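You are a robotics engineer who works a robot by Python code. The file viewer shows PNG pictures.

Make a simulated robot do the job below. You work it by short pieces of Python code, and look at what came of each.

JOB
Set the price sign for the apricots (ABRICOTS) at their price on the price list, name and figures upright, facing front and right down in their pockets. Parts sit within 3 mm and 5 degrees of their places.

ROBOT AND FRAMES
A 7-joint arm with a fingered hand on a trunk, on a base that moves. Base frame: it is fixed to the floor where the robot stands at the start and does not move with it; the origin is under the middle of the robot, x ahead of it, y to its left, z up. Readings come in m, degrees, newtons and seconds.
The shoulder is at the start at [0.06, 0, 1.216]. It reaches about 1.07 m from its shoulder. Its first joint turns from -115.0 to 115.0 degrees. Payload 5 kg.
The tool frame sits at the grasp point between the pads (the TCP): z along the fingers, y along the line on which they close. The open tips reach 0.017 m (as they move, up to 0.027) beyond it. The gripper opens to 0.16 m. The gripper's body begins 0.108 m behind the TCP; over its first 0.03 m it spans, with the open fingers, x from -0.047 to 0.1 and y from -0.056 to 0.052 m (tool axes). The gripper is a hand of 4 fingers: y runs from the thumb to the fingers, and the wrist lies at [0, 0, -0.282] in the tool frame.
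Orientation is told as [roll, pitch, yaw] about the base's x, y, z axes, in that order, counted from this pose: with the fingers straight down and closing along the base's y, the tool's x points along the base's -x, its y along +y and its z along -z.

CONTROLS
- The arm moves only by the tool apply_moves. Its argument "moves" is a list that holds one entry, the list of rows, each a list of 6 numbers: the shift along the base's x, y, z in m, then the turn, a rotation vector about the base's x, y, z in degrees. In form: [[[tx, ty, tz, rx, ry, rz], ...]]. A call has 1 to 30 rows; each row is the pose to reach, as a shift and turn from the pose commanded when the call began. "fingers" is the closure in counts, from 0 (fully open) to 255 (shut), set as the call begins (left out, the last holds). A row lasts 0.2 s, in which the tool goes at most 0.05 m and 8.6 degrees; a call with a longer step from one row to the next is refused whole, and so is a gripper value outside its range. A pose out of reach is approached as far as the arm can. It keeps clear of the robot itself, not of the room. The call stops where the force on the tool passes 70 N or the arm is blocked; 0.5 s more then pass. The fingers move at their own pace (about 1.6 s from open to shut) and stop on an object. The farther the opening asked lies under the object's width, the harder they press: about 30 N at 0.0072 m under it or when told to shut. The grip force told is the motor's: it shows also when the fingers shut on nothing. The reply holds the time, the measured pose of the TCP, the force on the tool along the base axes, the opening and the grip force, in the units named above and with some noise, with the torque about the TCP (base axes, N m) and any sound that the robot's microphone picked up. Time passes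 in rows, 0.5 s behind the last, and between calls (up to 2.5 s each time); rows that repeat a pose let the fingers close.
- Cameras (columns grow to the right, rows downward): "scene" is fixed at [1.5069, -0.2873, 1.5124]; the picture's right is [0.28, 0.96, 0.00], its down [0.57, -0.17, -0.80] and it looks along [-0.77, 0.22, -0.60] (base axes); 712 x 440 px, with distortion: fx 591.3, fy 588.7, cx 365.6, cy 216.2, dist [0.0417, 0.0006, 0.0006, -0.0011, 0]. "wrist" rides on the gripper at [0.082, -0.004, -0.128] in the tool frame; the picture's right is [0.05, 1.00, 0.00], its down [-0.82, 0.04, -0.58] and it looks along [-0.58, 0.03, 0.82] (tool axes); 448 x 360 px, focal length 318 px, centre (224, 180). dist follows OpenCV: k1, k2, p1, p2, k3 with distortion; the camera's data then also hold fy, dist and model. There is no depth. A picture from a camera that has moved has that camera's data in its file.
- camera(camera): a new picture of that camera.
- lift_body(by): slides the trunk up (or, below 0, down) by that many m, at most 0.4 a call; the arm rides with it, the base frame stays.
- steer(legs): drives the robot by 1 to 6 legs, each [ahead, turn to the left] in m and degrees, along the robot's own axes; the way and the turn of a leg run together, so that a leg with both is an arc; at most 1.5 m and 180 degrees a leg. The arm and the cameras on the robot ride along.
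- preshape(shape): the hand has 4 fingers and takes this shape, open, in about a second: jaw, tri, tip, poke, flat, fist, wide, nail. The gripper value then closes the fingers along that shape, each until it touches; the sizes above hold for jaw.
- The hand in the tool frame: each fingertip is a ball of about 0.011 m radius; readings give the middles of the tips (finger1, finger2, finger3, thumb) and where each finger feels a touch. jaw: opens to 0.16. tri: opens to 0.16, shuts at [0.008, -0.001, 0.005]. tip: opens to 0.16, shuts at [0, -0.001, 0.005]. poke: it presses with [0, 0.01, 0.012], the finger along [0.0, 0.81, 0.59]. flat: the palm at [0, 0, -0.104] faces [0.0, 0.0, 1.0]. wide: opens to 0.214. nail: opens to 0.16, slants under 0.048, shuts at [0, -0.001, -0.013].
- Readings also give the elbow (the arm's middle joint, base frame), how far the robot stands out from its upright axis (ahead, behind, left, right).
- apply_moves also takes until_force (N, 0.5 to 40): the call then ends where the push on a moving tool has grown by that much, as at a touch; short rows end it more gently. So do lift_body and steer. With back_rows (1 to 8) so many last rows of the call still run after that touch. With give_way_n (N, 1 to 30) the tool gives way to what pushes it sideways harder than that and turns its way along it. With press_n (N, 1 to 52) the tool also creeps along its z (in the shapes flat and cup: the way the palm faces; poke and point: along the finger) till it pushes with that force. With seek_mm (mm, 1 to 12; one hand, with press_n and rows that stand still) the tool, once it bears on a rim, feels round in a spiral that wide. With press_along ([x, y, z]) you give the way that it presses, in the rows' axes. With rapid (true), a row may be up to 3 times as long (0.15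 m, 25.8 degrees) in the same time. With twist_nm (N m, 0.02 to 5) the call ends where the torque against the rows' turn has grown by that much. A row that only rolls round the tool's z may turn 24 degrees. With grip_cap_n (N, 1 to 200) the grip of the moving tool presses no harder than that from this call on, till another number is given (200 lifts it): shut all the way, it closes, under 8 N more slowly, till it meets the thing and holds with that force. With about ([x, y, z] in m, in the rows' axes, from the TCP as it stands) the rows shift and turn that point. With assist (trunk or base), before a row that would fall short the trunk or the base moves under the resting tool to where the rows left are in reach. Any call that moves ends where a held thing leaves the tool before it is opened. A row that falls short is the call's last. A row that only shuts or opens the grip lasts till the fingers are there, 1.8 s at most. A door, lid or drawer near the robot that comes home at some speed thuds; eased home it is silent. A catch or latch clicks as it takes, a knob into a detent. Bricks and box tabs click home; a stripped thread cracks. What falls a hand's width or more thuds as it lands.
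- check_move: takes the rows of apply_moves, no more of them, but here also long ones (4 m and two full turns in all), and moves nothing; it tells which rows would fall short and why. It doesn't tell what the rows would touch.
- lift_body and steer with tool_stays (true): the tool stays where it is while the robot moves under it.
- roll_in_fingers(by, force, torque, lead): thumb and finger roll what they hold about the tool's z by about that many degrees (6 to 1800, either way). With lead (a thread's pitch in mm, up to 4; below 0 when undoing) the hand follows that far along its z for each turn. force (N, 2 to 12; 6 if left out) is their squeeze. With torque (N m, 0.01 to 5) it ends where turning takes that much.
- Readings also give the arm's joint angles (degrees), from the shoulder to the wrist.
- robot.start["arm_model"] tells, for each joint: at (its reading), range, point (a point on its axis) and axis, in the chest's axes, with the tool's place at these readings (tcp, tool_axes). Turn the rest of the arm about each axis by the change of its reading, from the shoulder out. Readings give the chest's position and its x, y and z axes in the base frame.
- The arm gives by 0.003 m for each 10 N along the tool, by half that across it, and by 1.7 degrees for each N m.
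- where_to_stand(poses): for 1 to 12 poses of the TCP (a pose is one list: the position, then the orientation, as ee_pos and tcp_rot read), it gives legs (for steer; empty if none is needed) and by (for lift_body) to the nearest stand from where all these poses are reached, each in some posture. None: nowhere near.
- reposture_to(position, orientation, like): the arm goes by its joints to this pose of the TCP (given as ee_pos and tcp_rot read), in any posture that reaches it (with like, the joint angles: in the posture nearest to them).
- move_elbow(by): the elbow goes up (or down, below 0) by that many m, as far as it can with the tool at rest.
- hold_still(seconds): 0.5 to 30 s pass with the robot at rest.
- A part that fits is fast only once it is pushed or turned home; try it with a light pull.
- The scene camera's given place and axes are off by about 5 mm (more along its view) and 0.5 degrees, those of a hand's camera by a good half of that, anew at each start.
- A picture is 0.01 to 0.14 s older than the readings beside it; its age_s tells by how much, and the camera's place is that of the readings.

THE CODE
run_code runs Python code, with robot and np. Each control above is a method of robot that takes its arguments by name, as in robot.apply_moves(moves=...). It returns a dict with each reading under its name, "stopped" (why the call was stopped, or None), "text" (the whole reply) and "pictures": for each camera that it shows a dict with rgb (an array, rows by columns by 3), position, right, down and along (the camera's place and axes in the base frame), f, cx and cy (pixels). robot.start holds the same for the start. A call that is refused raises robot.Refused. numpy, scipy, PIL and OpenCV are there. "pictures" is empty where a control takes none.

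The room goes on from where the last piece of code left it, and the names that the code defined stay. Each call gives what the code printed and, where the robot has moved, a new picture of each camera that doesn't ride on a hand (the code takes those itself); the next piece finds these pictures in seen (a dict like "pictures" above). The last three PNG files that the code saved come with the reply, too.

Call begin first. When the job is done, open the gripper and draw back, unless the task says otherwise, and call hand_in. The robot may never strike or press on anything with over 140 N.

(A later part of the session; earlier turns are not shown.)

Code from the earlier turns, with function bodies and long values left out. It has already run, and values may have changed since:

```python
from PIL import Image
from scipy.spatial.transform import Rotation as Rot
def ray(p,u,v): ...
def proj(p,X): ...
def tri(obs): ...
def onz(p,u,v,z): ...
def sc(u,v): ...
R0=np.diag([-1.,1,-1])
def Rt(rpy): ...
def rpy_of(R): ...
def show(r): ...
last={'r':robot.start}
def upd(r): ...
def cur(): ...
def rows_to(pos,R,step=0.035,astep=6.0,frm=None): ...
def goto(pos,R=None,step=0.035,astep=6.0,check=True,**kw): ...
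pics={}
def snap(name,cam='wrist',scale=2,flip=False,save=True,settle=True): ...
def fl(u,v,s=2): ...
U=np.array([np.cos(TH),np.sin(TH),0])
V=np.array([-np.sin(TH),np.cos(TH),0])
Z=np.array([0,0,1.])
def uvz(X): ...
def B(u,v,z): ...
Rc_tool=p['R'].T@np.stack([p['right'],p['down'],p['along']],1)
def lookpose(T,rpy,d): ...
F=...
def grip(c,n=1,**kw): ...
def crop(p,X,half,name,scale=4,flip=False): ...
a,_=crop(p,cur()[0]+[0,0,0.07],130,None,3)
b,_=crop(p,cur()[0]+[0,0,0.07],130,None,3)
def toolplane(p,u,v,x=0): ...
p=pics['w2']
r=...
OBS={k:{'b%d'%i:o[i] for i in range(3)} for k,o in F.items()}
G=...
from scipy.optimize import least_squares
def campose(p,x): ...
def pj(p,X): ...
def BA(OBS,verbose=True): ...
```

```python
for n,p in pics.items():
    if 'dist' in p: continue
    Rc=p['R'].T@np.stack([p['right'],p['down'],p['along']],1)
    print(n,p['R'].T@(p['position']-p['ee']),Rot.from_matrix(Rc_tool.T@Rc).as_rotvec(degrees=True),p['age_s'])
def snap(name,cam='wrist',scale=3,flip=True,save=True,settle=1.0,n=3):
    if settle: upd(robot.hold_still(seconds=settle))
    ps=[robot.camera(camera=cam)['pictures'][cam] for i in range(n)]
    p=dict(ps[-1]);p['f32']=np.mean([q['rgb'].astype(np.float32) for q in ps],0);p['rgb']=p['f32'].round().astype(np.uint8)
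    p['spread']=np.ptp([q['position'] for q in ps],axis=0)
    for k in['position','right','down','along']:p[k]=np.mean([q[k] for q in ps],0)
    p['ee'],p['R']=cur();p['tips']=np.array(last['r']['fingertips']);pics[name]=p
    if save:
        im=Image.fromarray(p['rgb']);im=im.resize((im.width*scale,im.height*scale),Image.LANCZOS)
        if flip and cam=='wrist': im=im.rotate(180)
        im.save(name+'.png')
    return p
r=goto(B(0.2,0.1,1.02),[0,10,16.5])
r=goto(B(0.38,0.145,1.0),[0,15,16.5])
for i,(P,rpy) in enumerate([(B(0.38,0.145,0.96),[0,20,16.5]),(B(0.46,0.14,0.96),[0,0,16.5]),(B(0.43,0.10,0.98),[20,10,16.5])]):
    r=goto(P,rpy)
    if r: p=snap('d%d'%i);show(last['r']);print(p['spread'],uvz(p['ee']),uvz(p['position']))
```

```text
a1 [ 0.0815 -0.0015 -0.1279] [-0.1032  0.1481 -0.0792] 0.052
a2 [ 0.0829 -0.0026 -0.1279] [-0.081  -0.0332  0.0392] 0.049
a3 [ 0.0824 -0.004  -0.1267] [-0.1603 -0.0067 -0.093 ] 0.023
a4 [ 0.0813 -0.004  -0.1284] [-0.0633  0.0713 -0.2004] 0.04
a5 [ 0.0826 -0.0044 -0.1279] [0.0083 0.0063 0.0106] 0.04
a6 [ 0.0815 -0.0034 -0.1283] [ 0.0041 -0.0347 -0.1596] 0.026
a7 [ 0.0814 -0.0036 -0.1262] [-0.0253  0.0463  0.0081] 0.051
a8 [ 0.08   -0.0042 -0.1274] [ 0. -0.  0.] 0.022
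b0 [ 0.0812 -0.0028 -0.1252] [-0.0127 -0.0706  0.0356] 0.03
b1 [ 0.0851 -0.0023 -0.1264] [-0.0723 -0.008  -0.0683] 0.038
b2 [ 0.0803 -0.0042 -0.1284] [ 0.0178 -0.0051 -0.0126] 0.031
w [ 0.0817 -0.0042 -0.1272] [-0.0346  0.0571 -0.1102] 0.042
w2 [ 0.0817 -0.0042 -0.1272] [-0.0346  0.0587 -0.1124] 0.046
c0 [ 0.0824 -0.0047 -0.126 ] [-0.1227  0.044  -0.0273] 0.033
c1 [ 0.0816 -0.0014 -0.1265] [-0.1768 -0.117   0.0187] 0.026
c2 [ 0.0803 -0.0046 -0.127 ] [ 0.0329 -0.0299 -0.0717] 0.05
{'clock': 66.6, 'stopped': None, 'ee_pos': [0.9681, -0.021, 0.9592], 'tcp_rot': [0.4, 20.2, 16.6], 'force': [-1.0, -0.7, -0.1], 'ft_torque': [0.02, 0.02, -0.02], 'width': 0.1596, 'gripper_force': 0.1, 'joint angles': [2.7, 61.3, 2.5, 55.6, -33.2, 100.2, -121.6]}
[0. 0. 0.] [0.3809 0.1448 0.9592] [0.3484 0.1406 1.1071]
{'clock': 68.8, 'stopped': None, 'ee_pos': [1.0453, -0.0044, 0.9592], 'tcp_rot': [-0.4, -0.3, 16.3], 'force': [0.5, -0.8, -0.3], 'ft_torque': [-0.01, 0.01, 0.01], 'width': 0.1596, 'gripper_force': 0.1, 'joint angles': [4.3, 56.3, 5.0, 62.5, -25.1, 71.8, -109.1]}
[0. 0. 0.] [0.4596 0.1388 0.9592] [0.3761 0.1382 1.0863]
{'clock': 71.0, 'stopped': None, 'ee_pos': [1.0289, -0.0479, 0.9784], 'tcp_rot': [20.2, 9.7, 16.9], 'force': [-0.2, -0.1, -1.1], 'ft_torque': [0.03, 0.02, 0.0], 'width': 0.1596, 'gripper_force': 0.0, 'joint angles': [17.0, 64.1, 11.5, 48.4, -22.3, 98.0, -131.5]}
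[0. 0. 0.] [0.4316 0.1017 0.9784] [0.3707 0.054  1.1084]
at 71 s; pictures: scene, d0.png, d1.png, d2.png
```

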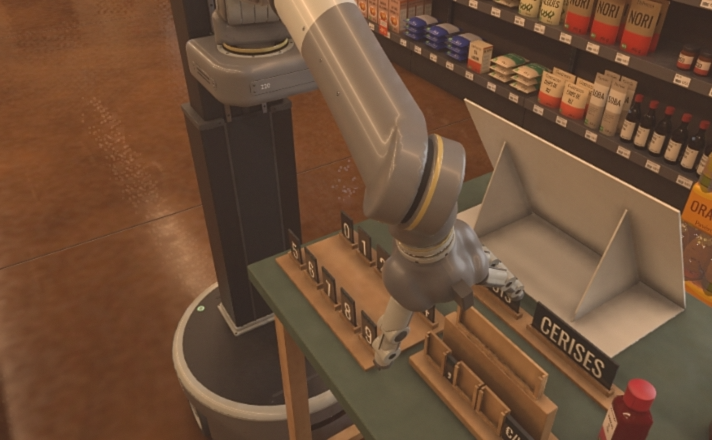

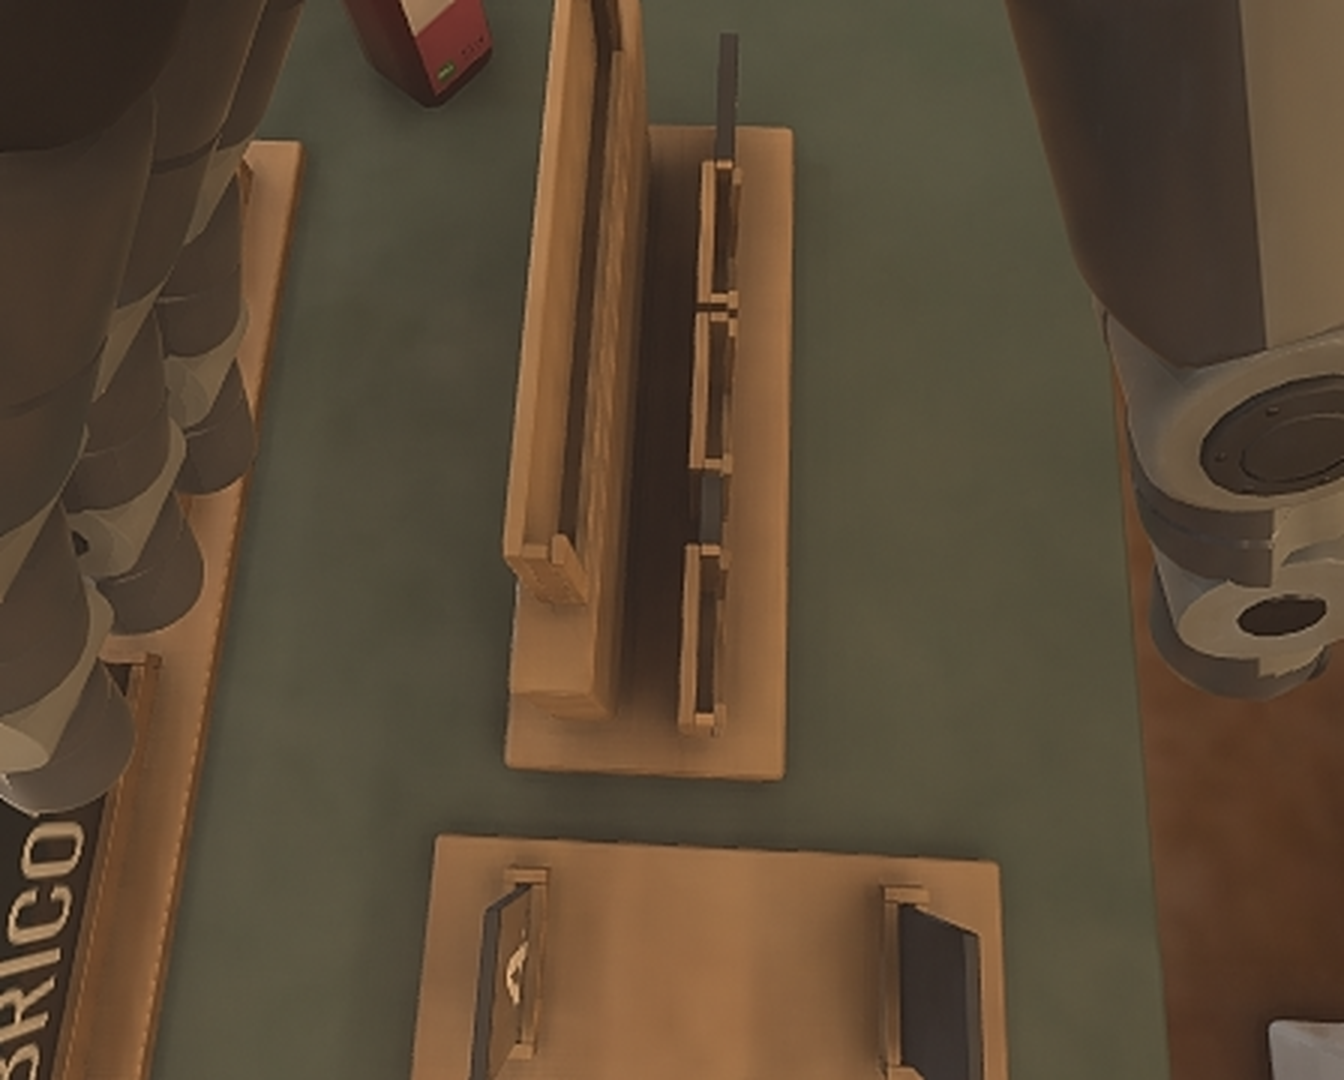

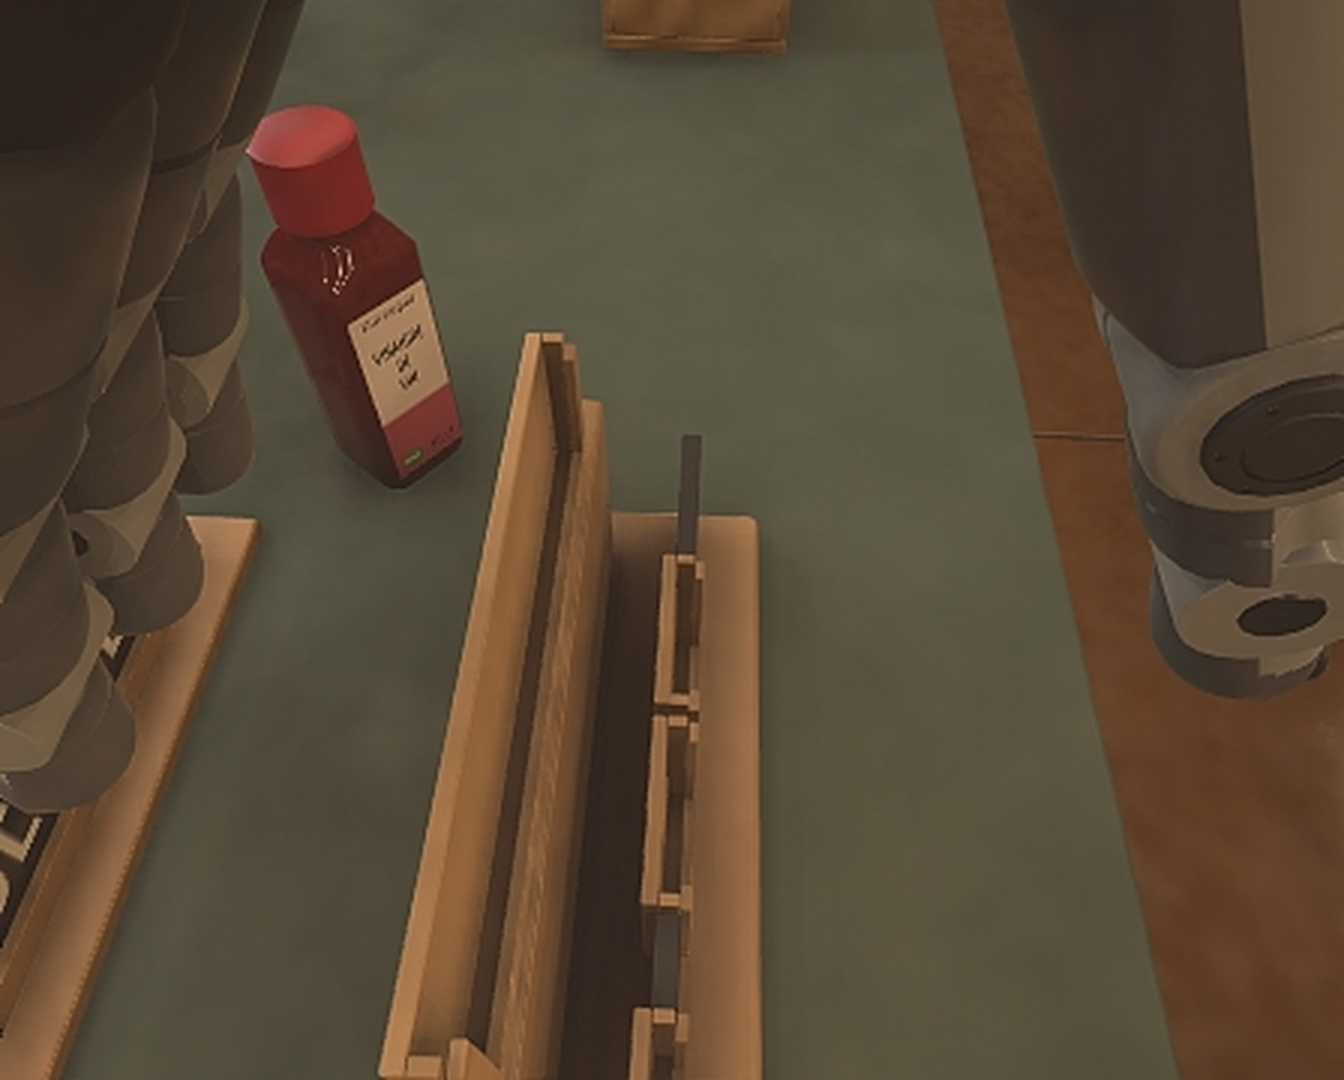

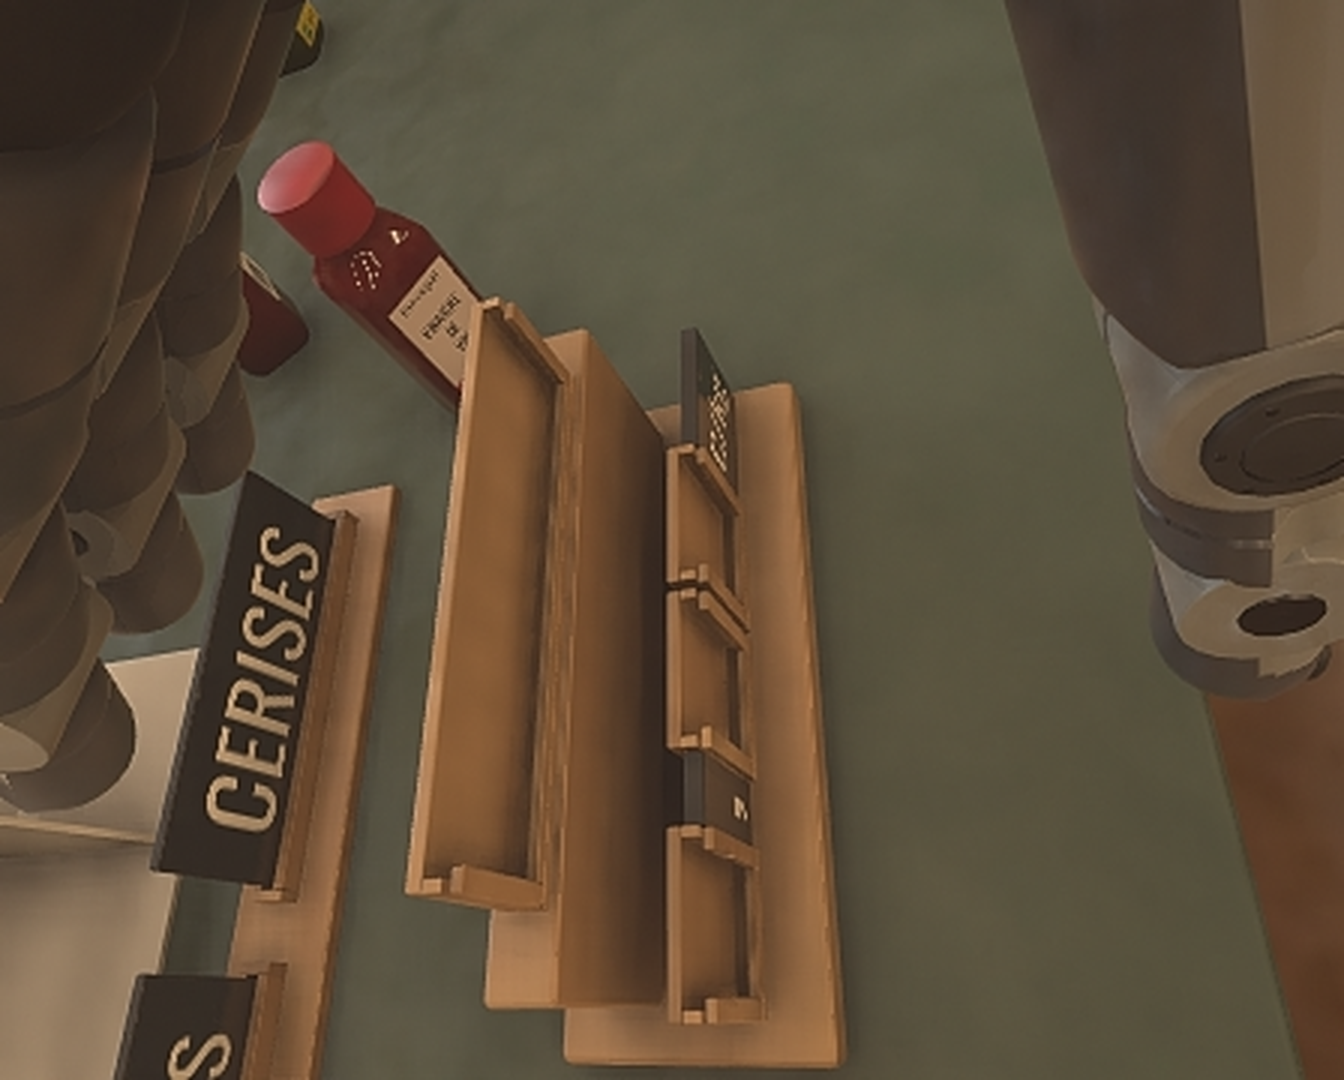

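```python
D={'base_nb':{'d0':(505,765),'d2':(564,1059)},'base_nf':{'d0':(784,778),'d2':(838,1062)},'base_ff':{'d0':(793,129),'d1':(756,518),'d2':(792,383)},
'tier_nb':{'d0':(509,690),'d2':(485,1006)},'tier_nf':{'d0':(592,694),'d2':(558,1005)},'tier_ff':{'d1':(601,401),'d2':(585,329)},
'name_nb':{'d0':(504,555),'d1':(379,1076),'d2':(406,894)},'name_fb':{'d1':(527,333),'d2':(473,302)},
'p1n':{'d0':(678,724),'d2':(668,1021)},'p1f':{'d0':(686,545),'d1':(633,1009),'d2':(667,827)},'p2n':{'d0':(689,468),'d1':(642,906),'d2':(667,748)},
'p2f':{'d0':(696,313),'d1':(652,716),'d2':(667,593)},'p3n':{'d0':(697,302),'d1':(654,704),'d2':(667,582)},'p3f':{'d0':(702,161),'d1':(663,556),'d2':(667,451)},
'kgb':{'d0':(721,34),'d1':(683,436),'d2':(682,330)},'kgf':{'d0':(738,35),'d1':(701,436),'d2':(695,328)},'t4f':{'d0':(498,906)},'t9f':{'d0':(979,937)}}
for k,o in D.items(): OBS[k].update(o)
print('camera as given');HE,X3=BA(OBS,False)
pics_given=dict(pics)
wn=[n for n in pics if 'dist' not in pics[n]]
Rm=Rot.from_matrix([pics[n]['R'].T@np.stack([pics[n][k] for k in('right','down','along')],1) for n in wn]).mean().as_matrix()
tm=np.mean([pics[n]['R'].T@(pics[n]['position']-pics[n]['ee']) for n in wn],0);print(tm)
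def from_ee(p):
    q=dict(p);q['position']=p['ee']+p['R']@tm;q['right'],q['down'],q['along']=(p['R']@Rm).T;return q
pics={n:(from_ee(p) if n in wn else p) for n,p in pics_given.items()}
print('camera from ee');HE2,X32=BA(OBS,True)
pics=pics_given
```

```text
camera as given
he [-0.6193  0.0895 -1.3956] [ 0.0088  0.3348 -0.148 ] sd [1.2334 1.2647 1.1951 0.152  0.2029 0.1499] rms 0.8327861173775533
[[ 0.4447 -0.2621 -1.5186 -0.0046  0.0775  0.0258]
 [-0.4943  0.6607  0.1689 -0.0294 -0.1101  0.0112]
 [-0.0523 -0.1409  0.1322  0.0873  0.0102 -0.0228]
 [ 0.4206 -0.0089 -0.0679 -0.0005  0.156  -0.0272]
 [-0.3554 -0.1223  0.1949  0.0336 -0.0555  0.0651]
 [ 0.1652  0.169  -0.0578 -0.1308  0.0571 -0.0136]
 [-0.0895 -0.7814  0.3991  0.0457 -0.0125 -0.0556]
 [-0.1235  0.2845 -0.0026 -0.0244 -0.0399  0.0239]
 [ 0.085   0.1099 -0.3157 -0.0041 -0.0126 -0.0112]]
[ 0.0818 -0.0034 -0.1272]
camera from ee
he [-1.9851  1.2853 -2.4739] [-0.1243  0.1911 -0.0157] sd [1.2696 1.6273 1.2707 0.1554 0.1874 0.1415] rms 0.8627293442042296
[[ 0.1029 -0.2599  0.4261  0.0568  0.0299  0.048 ]
 [ 0.1672 -0.7488 -0.6359  0.0633  0.0177 -0.0241]
 [-1.3138  0.4646 -0.0891 -0.03   -0.0842 -0.011 ]
 [ 0.0039 -0.2694  0.0911  0.0808  0.0261 -0.0068]
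 [ 0.4224  0.0712  0.2462 -0.0504  0.0599  0.1007]
 [-0.1183  0.2087 -0.0819 -0.1126 -0.0157 -0.0464]
 [-0.3019  0.0501  0.3613 -0.044  -0.0327 -0.0404]
 [ 0.3538  0.286  -0.0606 -0.0263  0.0589  0.011 ]
 [-0.1096 -0.0254 -0.5653  0.0452 -0.0649 -0.0008]]
base_nb [0.3559 0.1965 0.8137]
base_nf [0.3563 0.1128 0.8127]
base_ff [0.5836 0.1133 0.8149]
tier_nb [0.371  0.1824 0.8873]
tier_nf [0.3708 0.1635 0.8863]
tier_ff [0.568  0.1639 0.8886]
name_nb [0.3921 0.1771 0.9323]
name_fb [0.5485 0.1774 0.9321]
p1n [0.3669 0.1433 0.8661]
p1f [0.4133 0.1437 0.866 ]
p2n [0.4348 0.1436 0.8651]
p2f [0.4813 0.1439 0.8654]
p3n [0.485  0.1438 0.8651]
p3f [0.5311 0.1439 0.8657]
kgb [0.5813 0.1402 0.8612]
kgf [0.5799 0.1348 0.8624]
t4f [0.3221 0.1833 0.8716]
t4n [0.2823 0.1827 0.8733]
t7f [0.1993 0.0723 0.8731]
t7n [0.1609 0.0723 0.873 ]
t8f [0.2604 0.073  0.8731]
t9f [0.3214 0.0723 0.8728]
t2f [0.1994 0.1826 0.8728]
t2n [0.1604 0.1823 0.8728]
abn [0.2293 0.3123 0.8675]
abf [0.3775 0.3111 0.8683]
at 71 s; pictures: none, as the robot has not moved
```

```python
r=goto(B(0.36,0.14,1.0),[0,0,16.5])
r=goto(B(0.29,0.185,0.97),[0,0,16.5])
r=upd(robot.preshape(shape='tip'))
for c in [180,210,225,235,243,249,255]:
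    r=grip(c,2,grip_cap_n=8);r=upd(robot.hold_still(seconds=0.6))
    print(c,r['width'],r['gripper_force'],r['fingertips'])
    if c in(249,):snap('e%d'%c)
r=grip(215,2)
p=snap('e0');show(last['r']);print(p['tips'],uvz(p['ee']))
```

```text
180 0.049 0.1 [[0.0303, 0.1253, -0.0149], [-0.0002, 0.0351, 0.0059], [-0.0306, 0.1257, -0.0149], [0.0, -0.0364, 0.0041]]
210 0.028 0.1 [[0.0303, 0.1253, -0.0149], [-0.0003, 0.0247, 0.006], [-0.0306, 0.1257, -0.0149], [0.0004, -0.027, 0.0041]]
225 0.017 0.1 [[0.0292, 0.1239, -0.0151], [0.0002, 0.02, 0.0065], [-0.0308, 0.124, -0.0144], [0.0003, -0.0213, 0.0043]]
235 0.013 0.0 [[0.0301, 0.1232, -0.0132], [0.0, 0.0175, 0.0062], [-0.03, 0.1252, -0.0154], [0.0, -0.0196, 0.0038]]
243 0.0081 0.1 [[0.0299, 0.1252, -0.016], [-0.0001, 0.0144, 0.0055], [-0.03, 0.1252, -0.0154], [-0.0002, -0.0166, 0.0044]]
249 0.005 0.0 [[0.0297, 0.1229, -0.0132], [-0.0001, 0.0123, 0.0053], [-0.0306, 0.1207, -0.0096], [0.0004, -0.0131, 0.0032]]
255 0.0 8.3 [[0.0303, 0.1029, 0.0008], [0.0001, 0.0079, 0.0049], [-0.0301, 0.1008, 0.0016], [0.0004, -0.011, 0.004]]
{'clock': 92.5, 'stopped': None, 'ee_pos': [0.8693, -0.0072, 0.9712], 'tcp_rot': [-0.2, 0.3, 17.0], 'force': [0.3, -0.1, 0.7], 'ft_torque': [-0.03, 0.01, -0.02], 'width': 0.0249, 'gripper_force': 0.1, 'joint angles': [1.8, 33.6, 5.4, 104.1, -17.8, 49.8, -97.6]}
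[[ 0.0302  0.1251 -0.0145]
 [-0.0006  0.0232  0.0064]
 [-0.0296  0.1225 -0.0123]
 [ 0.0003 -0.025   0.0039]] [0.2901 0.1861 0.9712]
at 93 s; pictures: scene, e249.png, e0.png
```

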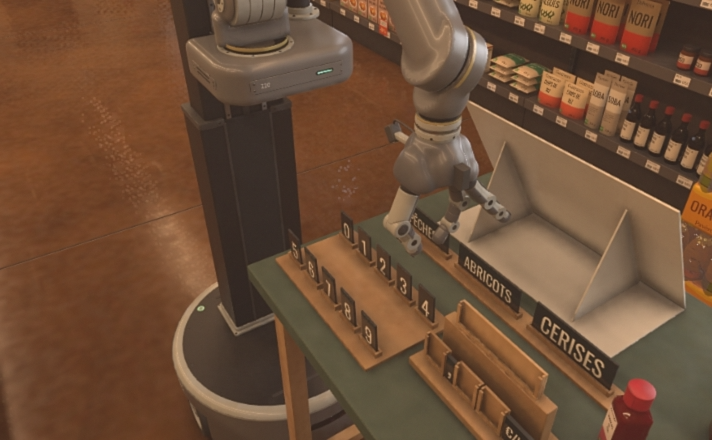

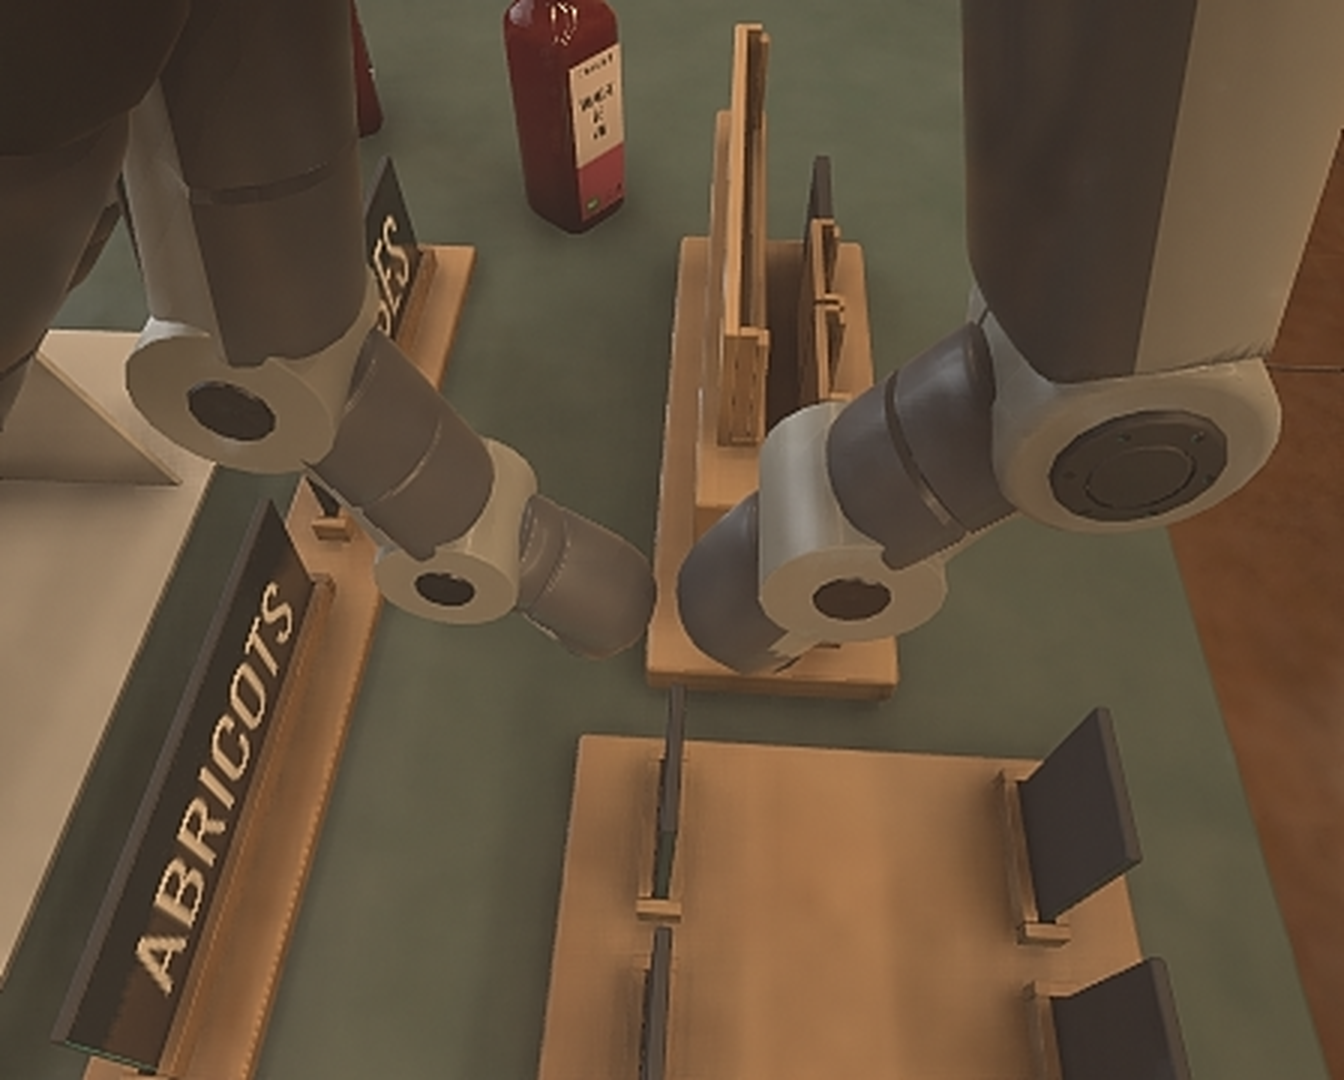

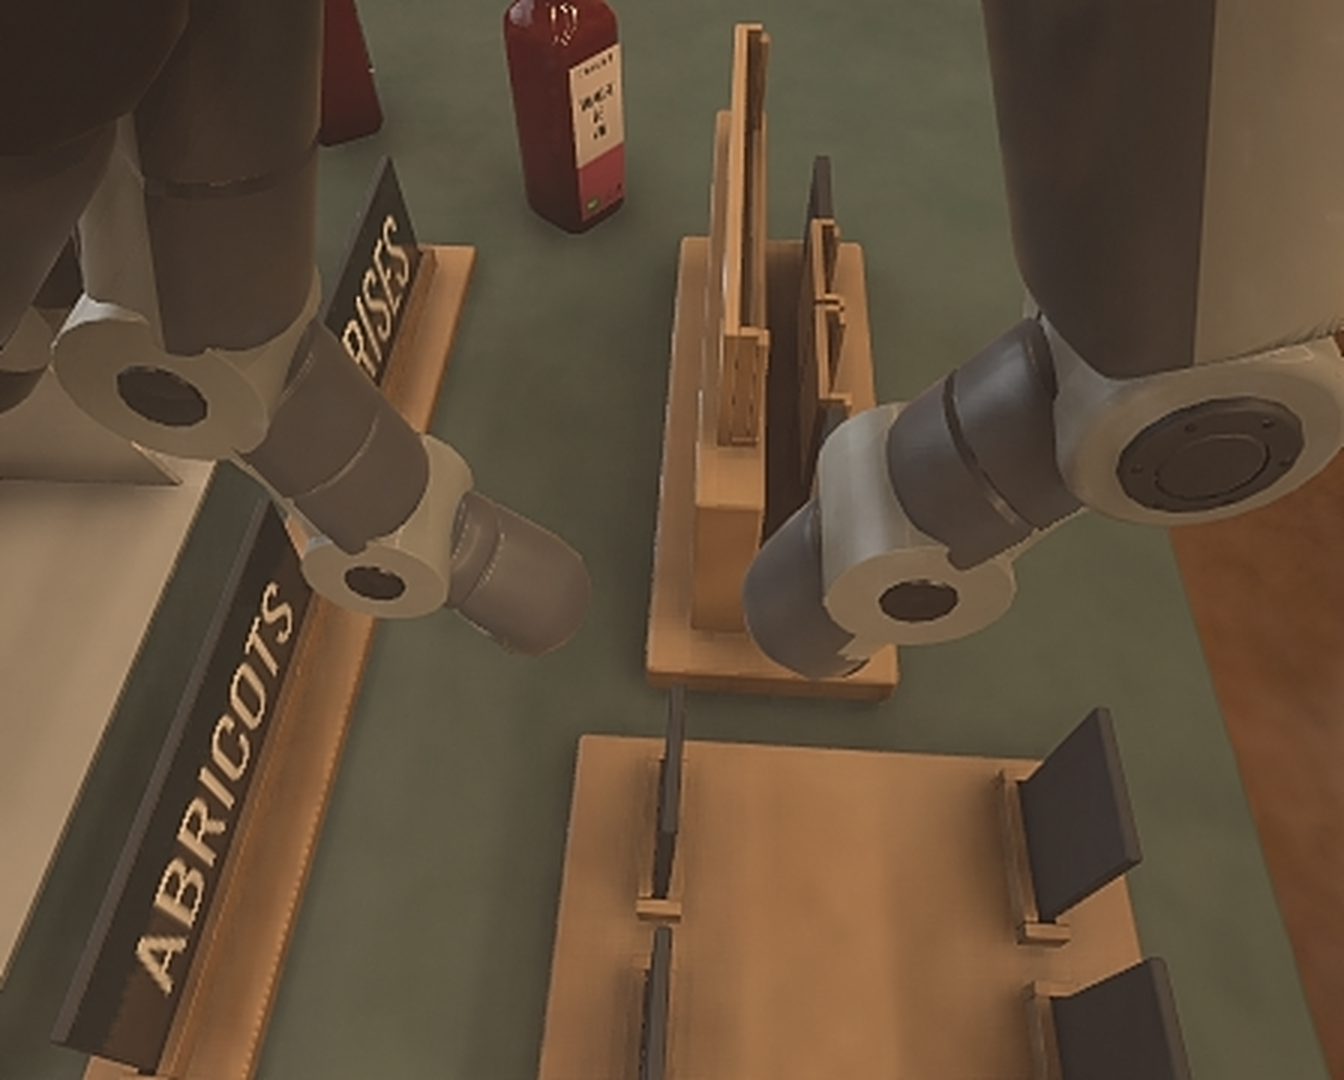

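```python
def tofl(uv,s=3): return ((447-uv[...,0]+.5)*s-.5,(359-uv[...,1]+.5)*s-.5)
HEm=HE2.copy()
def camE(p): return campose(from_ee(p),HEm)
def camG(p): return campose(p,HE)
p=pics['e249']
for nm,c in [('ee',camE(p)),('given',camG(p)),('raw',from_ee(p))]:
    print(nm,tofl(pj(c,p['ee']+p['R']@[0,-0.0005,0.0045])[0]))
    print('  t4',uvz(onz(c,*fl(678,687,3),0.873)),uvz(onz(c,*fl(669,830,3),0.873)))
def mv(du=0,dv=0,dz=0,rot=(0,0,0),n=None,step=0.01,**kw):
    d=du*U+dv*V+dz*Z;rv=rot[0]*U+rot[1]*V+rot[2]*Z
    if n is None:n=int(max(1,np.ceil(np.linalg.norm(d)/step),np.ceil(np.linalg.norm(rv)/3)))
    rows=[list(map(float,np.r_[d,rv]*i/n)) for i in range(1,n+1)]
    r=upd(robot.apply_moves(moves=[rows],**kw))
    if r['stopped']:print('STOPPED',r['stopped'])
    return r
def st():
    r=last['r'];R=Rt(r['tcp_rot']);T=np.stack([U,V,Z],1)
    e=Rot.from_matrix(T.T@R@R0.T).as_euler('xyz',degrees=True)
    f=np.array(r.get('mean force',r['force']))
    print('t',r['clock'],'uvz',uvz(r['ee_pos']),'rpy',e.round(1),'F',(T.T@f).round(2),'T',(T.T@r['ft_torque']).round(2),'w',r['width'],'g',r['gripper_force'],{k:v for k,v in r.items() if 'touch' in k or 'sound' in k or 'hear' in k})
r=goto(B(0.2895,0.1855,0.895),[0,0,16.5],step=0.012)
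p=snap('g0');st()
```

```text
ee (np.float64(669.2584597039711), np.float64(603.4456496707876))
  t4 [0.321  0.1852 0.873 ] [0.283  0.1852 0.873 ]
given (np.float64(676.0291443686907), np.float64(593.5232598327088))
  t4 [0.319  0.1863 0.873 ] [0.2812 0.1862 0.873 ]
raw (np.float64(678.2521248688404), np.float64(594.4743817137125))
  t4 [0.3194 0.1863 0.873 ] [0.2818 0.1864 0.873 ]
t 95.4 uvz [0.2887 0.1874 0.8966] rpy [ 0.3  0.  -0.1] F [-0.17 -0.22 -0.17] T [ 0.02 -0.03 -0.03] w 0.0249 g 0.0 {}
at 95 s; pictures: scene, g0.png
```

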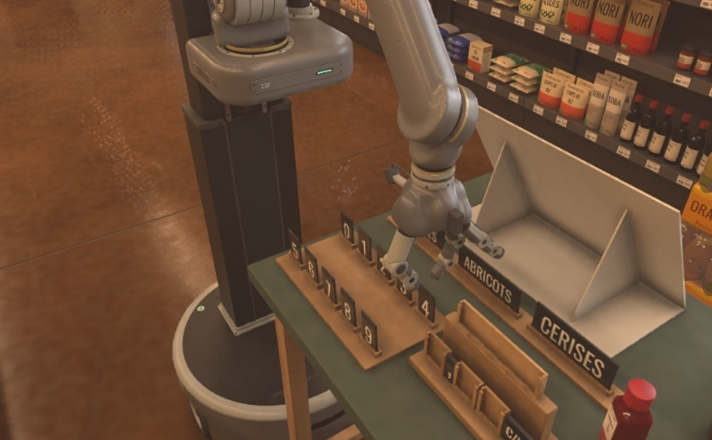

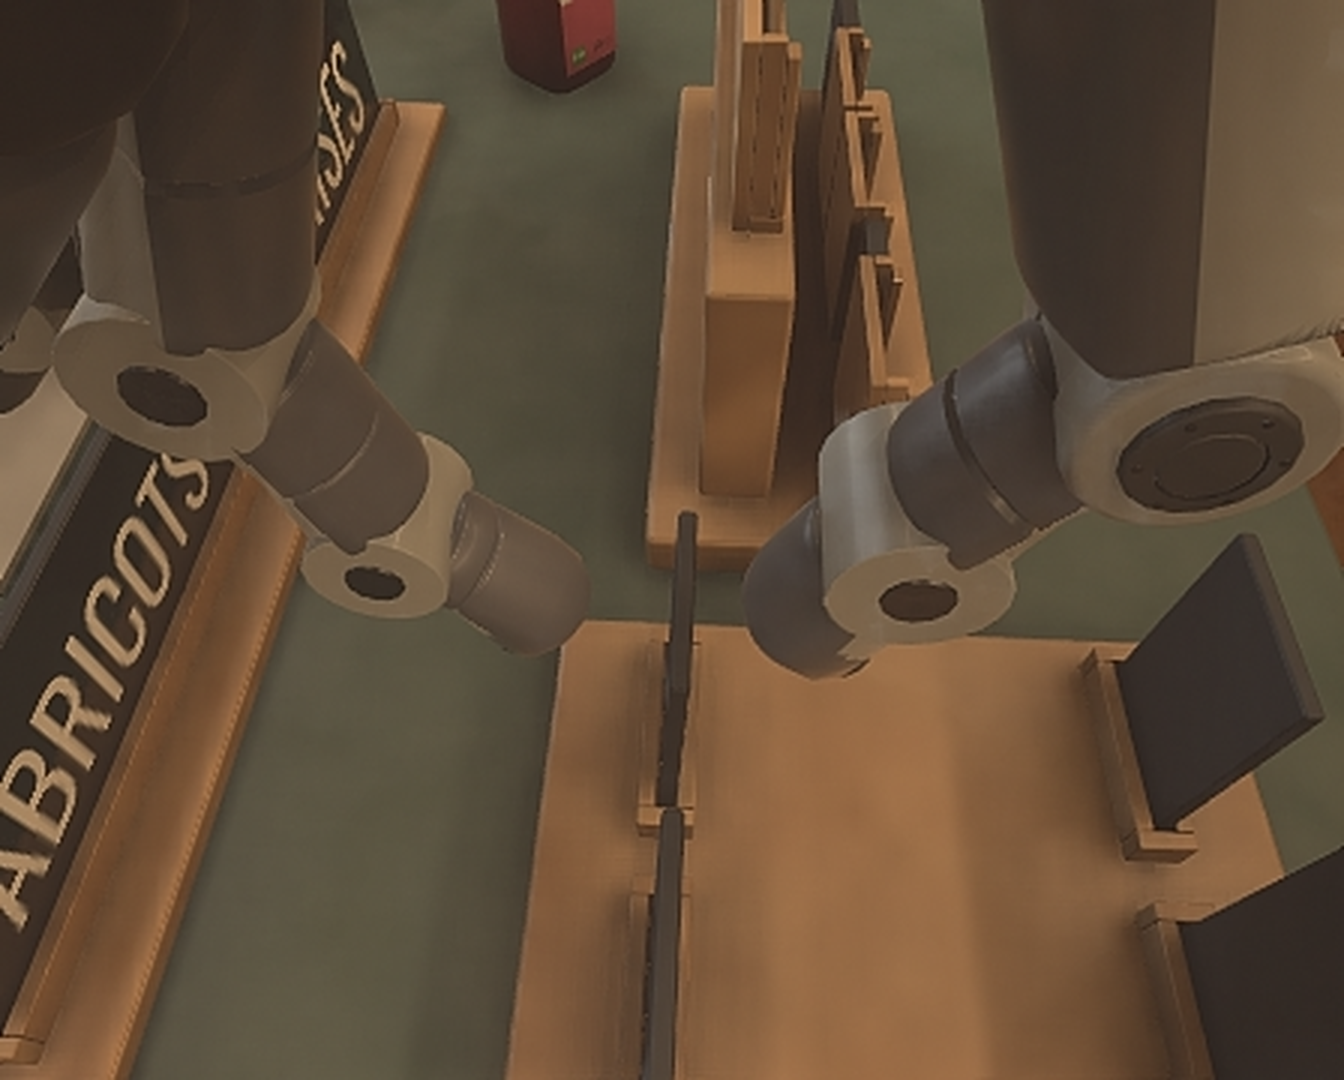

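```python
for a,b in [((678,686),(688,513)),((669,830),(677,692))]:
    X,e=tri([(camE(pics['e0']),*fl(*a,3)),(camE(pics['g0']),*fl(*b,3))]);print(uvz(X),e)
    print(uvz(onz(camE(pics['g0']),*fl(*b,3),0.873)))
mv(0.0015,-0.0024,-0.012,step=0.004);mv(0,0,-0.0115,step=0.002,until_force=3)
p=snap('g1');st();print(last['r']['text'])
```

```text
[0.3204 0.1851 0.875 ] [0.0001, 0.0001]
[0.3218 0.1851 0.873 ]
[0.2847 0.1854 0.8678] [0.0001, 0.0001]
[0.2821 0.1854 0.873 ]
t 99.2 uvz [0.2904 0.1834 0.8736] rpy [ 0.3  0.  -0.1] F [ 0.04 -0.03  0.05] T [ 0.01 -0.03 -0.01] w 0.0249 g 0.2 {}
clock: 99.2
ee_pos: [0.8704, -0.0097, 0.8736]
tcp_rot: [0.3, 0.0, 16.4]
force: [0.3, -0.2, -0.4]
mean force: [0.05, -0.02, 0.05]
ft_torque: [0.02, -0.03, -0.01]
width: 0.0249
gripper_force: 0.2
shape: tip
fingertips: [[0.0302, 0.1251, -0.0145], [-0.0006, 0.0232, 0.0064], [-0.03, 0.1219, -0.0131], [0.0003, -0.025, 0.0039]]
joint angles: [2.0, 43.9, 5.1, 104.0, -15.9, 37.6, -92.9]
elbow: [0.6407, -0.1042, 1.4664]
trunk travel left (down, up): [-0.823, 0.167]
robot x, y, heading: [0.2986, -0.196, 16.3]
stands out: [0.657, 0.302, 0.345, 0.345]
chest position: [0.3001, -0.196, 1.2161]
chest axes: [[0.9602, 0.2792, -0.0001], [-0.2792, 0.9602, -0.0001], [0.0001, 0.0001, 1.0]]
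at 99 s; pictures: scene, g1.png
```

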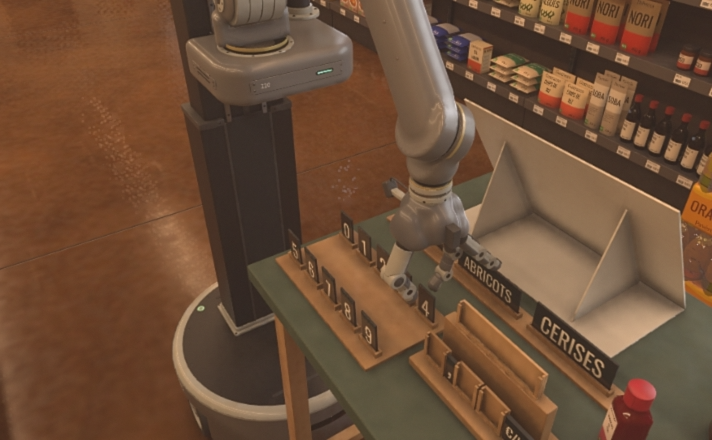

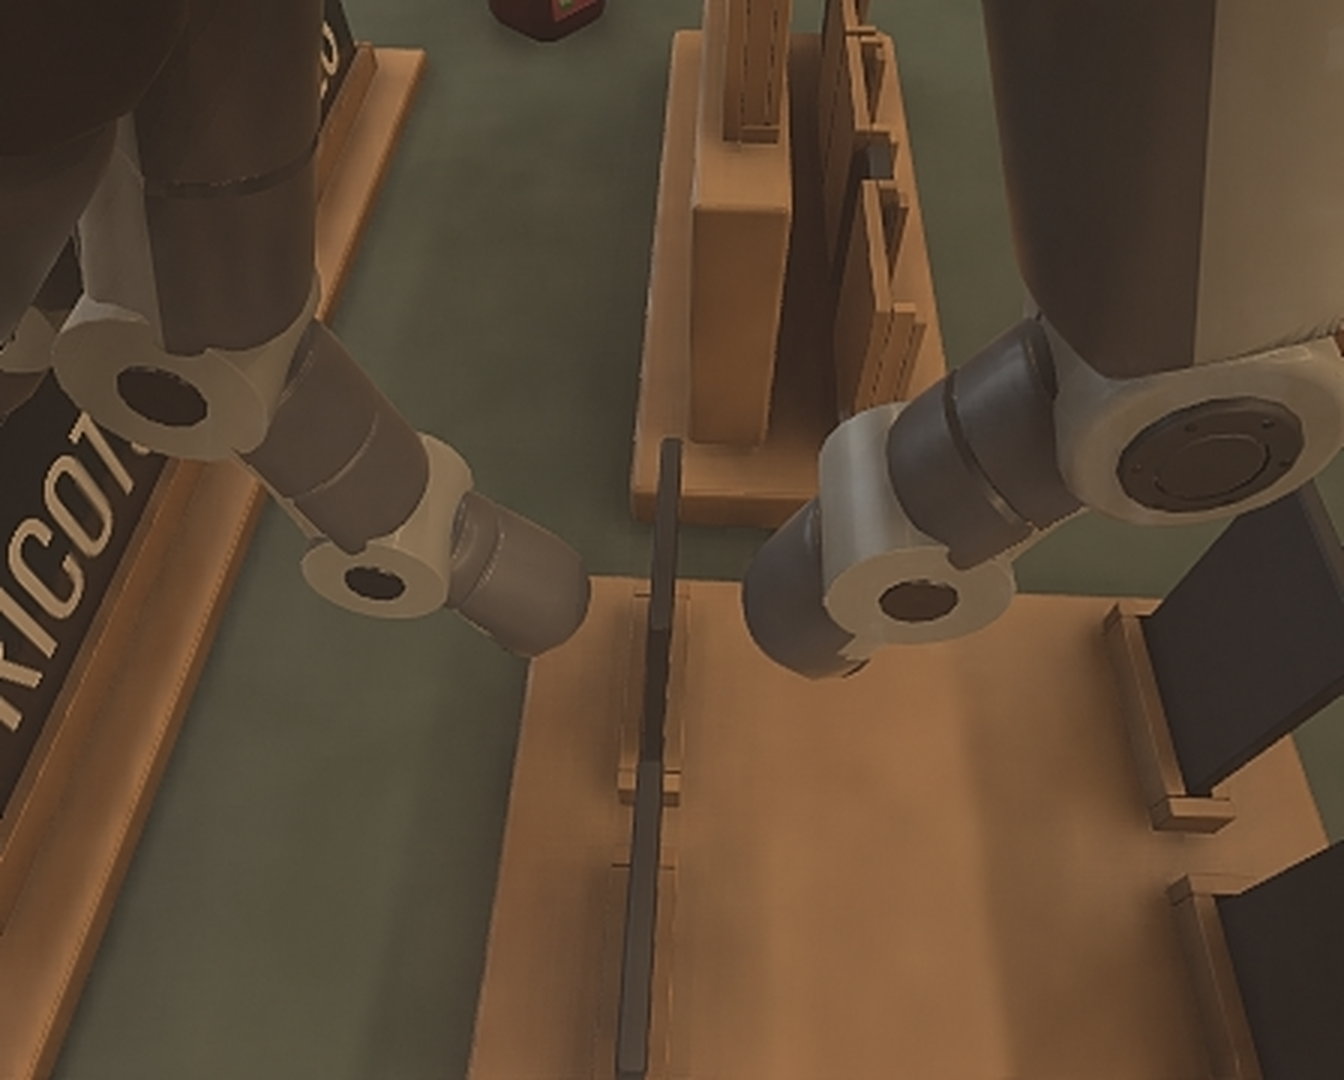

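```python
p=pics['g1'];c=camE(p)
for z in [0.869,0.871,0.873,0.875]:
    q=[uvz(onz(c,*fl(*uv,3),z)) for uv in [(672,439),(660,628),(650,762),(632,1070)]]
    print(z,[x[:2] for x in q],'w',q[0][0]-q[1][0],q[2][0]-q[3][0],'pitch',q[0][0]-q[2][0],q[1][0]-q[3][0])
im,o=crop(p,p['ee']+[0,0,0.0],(40,60),'g1c',8,True)
s=snap('s',cam='scene',save=False,settle=0);crop(s,p['ee']-[0,0,0.02],45,'sc',10);
```

```text
0.869 [array([0.3265, 0.1843]), array([0.2858, 0.1841]), array([0.2629, 0.1843]), array([0.2227, 0.184 ])] w 0.04068838592210228 0.04019764539328796 pitch 0.06359449959377173 0.06310375906495741
0.871 [array([0.3247, 0.1842]), array([0.2846, 0.184 ]), array([0.2621, 0.1842]), array([0.2225, 0.1839])] w 0.04008344484670762 0.039600000481073844 pitch 0.06264899821539066 0.06216555384975689
0.873 [array([0.3229, 0.1841]), array([0.2835, 0.1839]), array([0.2612, 0.1841]), array([0.2222, 0.1838])] w 0.03947850377131279 0.03900235556885959 pitch 0.0617034968370096 0.061227348634556394
0.875 [array([0.3212, 0.184 ]), array([0.2823, 0.1838]), array([0.2604, 0.184 ]), array([0.222 , 0.1837])] w 0.038873562695918074 0.038404710656645386 pitch 0.06075799545862859 0.0602891434193559
at 99 s; pictures: g1c.png, sc.png
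```

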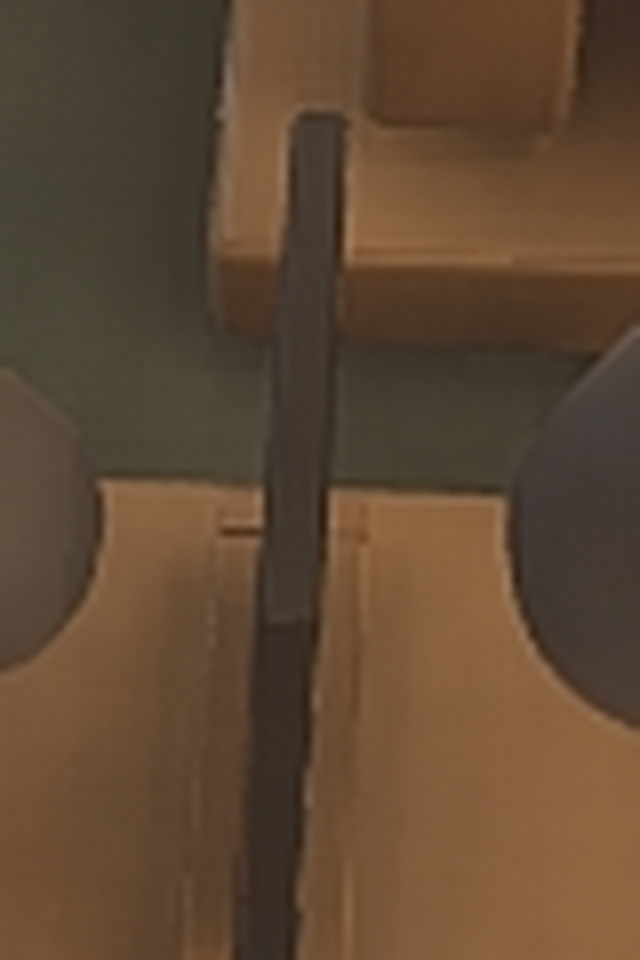

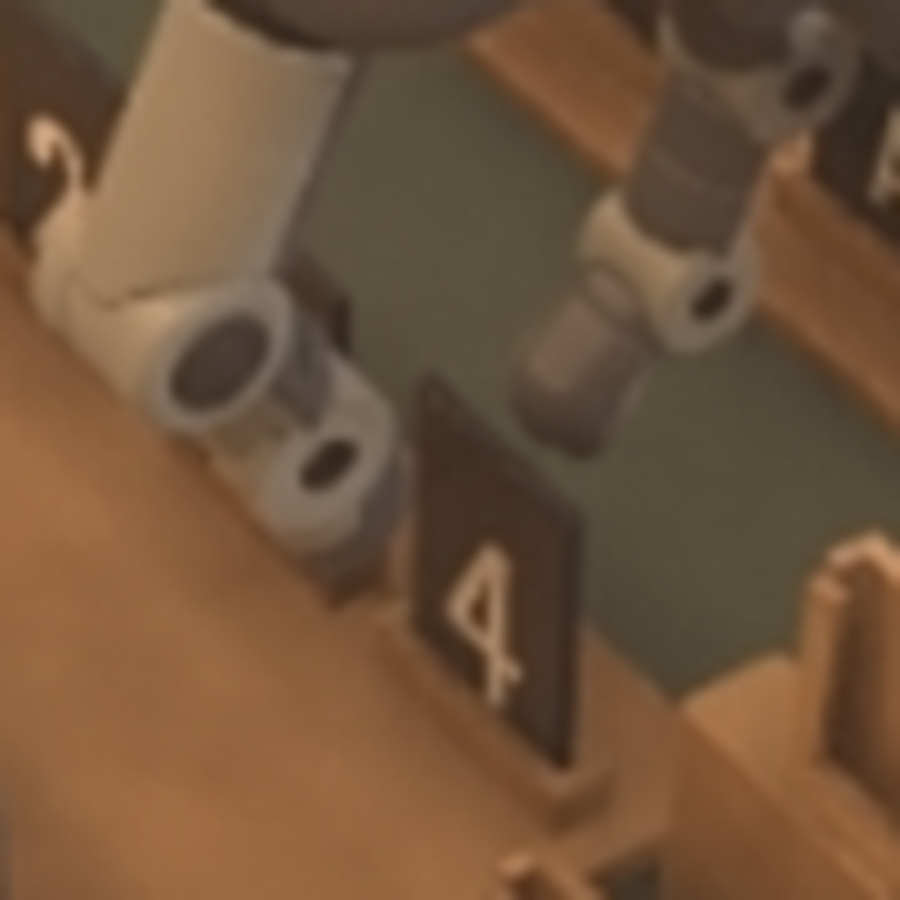

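```python
mv(0.0005,0.0007,-0.002,n=2)
r=grip(238,3,grip_cap_n=6);st()
r=grip(255,5,grip_cap_n=6);st()
r=grip(255,3,grip_cap_n=10)
p=snap('g2');st();print(last['r']['text'])
```

```text
t 101.4 uvz [0.2904 0.1843 0.8722] rpy [ 0.2  0.  -0.1] F [-0.03  0.1  -0.01] T [-0.03 -0.    0.  ] w 0.0106 g 0.0 {}
t 103.4 uvz [0.2904 0.1843 0.8721] rpy [ 0.2  0.  -0.1] F [0.12 0.23 0.06] T [-0.01 -0.02  0.01] w 0.0011 g 5.7 {'touch': [None, [0.0001, 0.0013, 0.006], None, [0.0004, -0.0023, 0.0034]]}
t 105.5 uvz [0.2904 0.1844 0.8721] rpy [ 0.2  0.  -0.1] F [-0.25  0.45 -0.18] T [0.02 0.02 0.03] w 0.0003 g 10.3 {'touch': [None, [0.0003, 0.0013, 0.0063], None, [0.0003, -0.0025, 0.0034]]}
clock: 105.5
ee_pos: [0.8701, -0.0087, 0.8721]
tcp_rot: [0.2, 0.0, 16.4]
force: [0.0, 0.9, -0.9]
mean force: [-0.37, 0.36, -0.18]
ft_torque: [0.01, 0.02, 0.03]
width: 0.0003
gripper_force: 10.3
shape: tip
fingertips: [[0.03, 0.095, 0.0039], [0.0005, 0.0095, 0.0056], [-0.0296, 0.0951, 0.0048], [-0.0001, -0.0134, 0.0039]]
touch: [-, [0.0003, 0.0013, 0.0063], -, [0.0003, -0.0025, 0.0034]]
joint angles: [1.9, 44.1, 5.1, 104.0, -15.9, 37.3, -92.7]
elbow: [0.6467, -0.1033, 1.4649]
trunk travel left (down, up): [-0.823, 0.167]
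robot x, y, heading: [0.2986, -0.196, 16.3]
stands out: [0.657, 0.302, 0.345, 0.345]
chest position: [0.3001, -0.1959, 1.2161]
chest axes: [[0.9602, 0.2792, -0.0001], [-0.2792, 0.9602, -0.0001], [0.0001, 0.0001, 1.0]]
at 105 s; pictures: scene, g2.png
```

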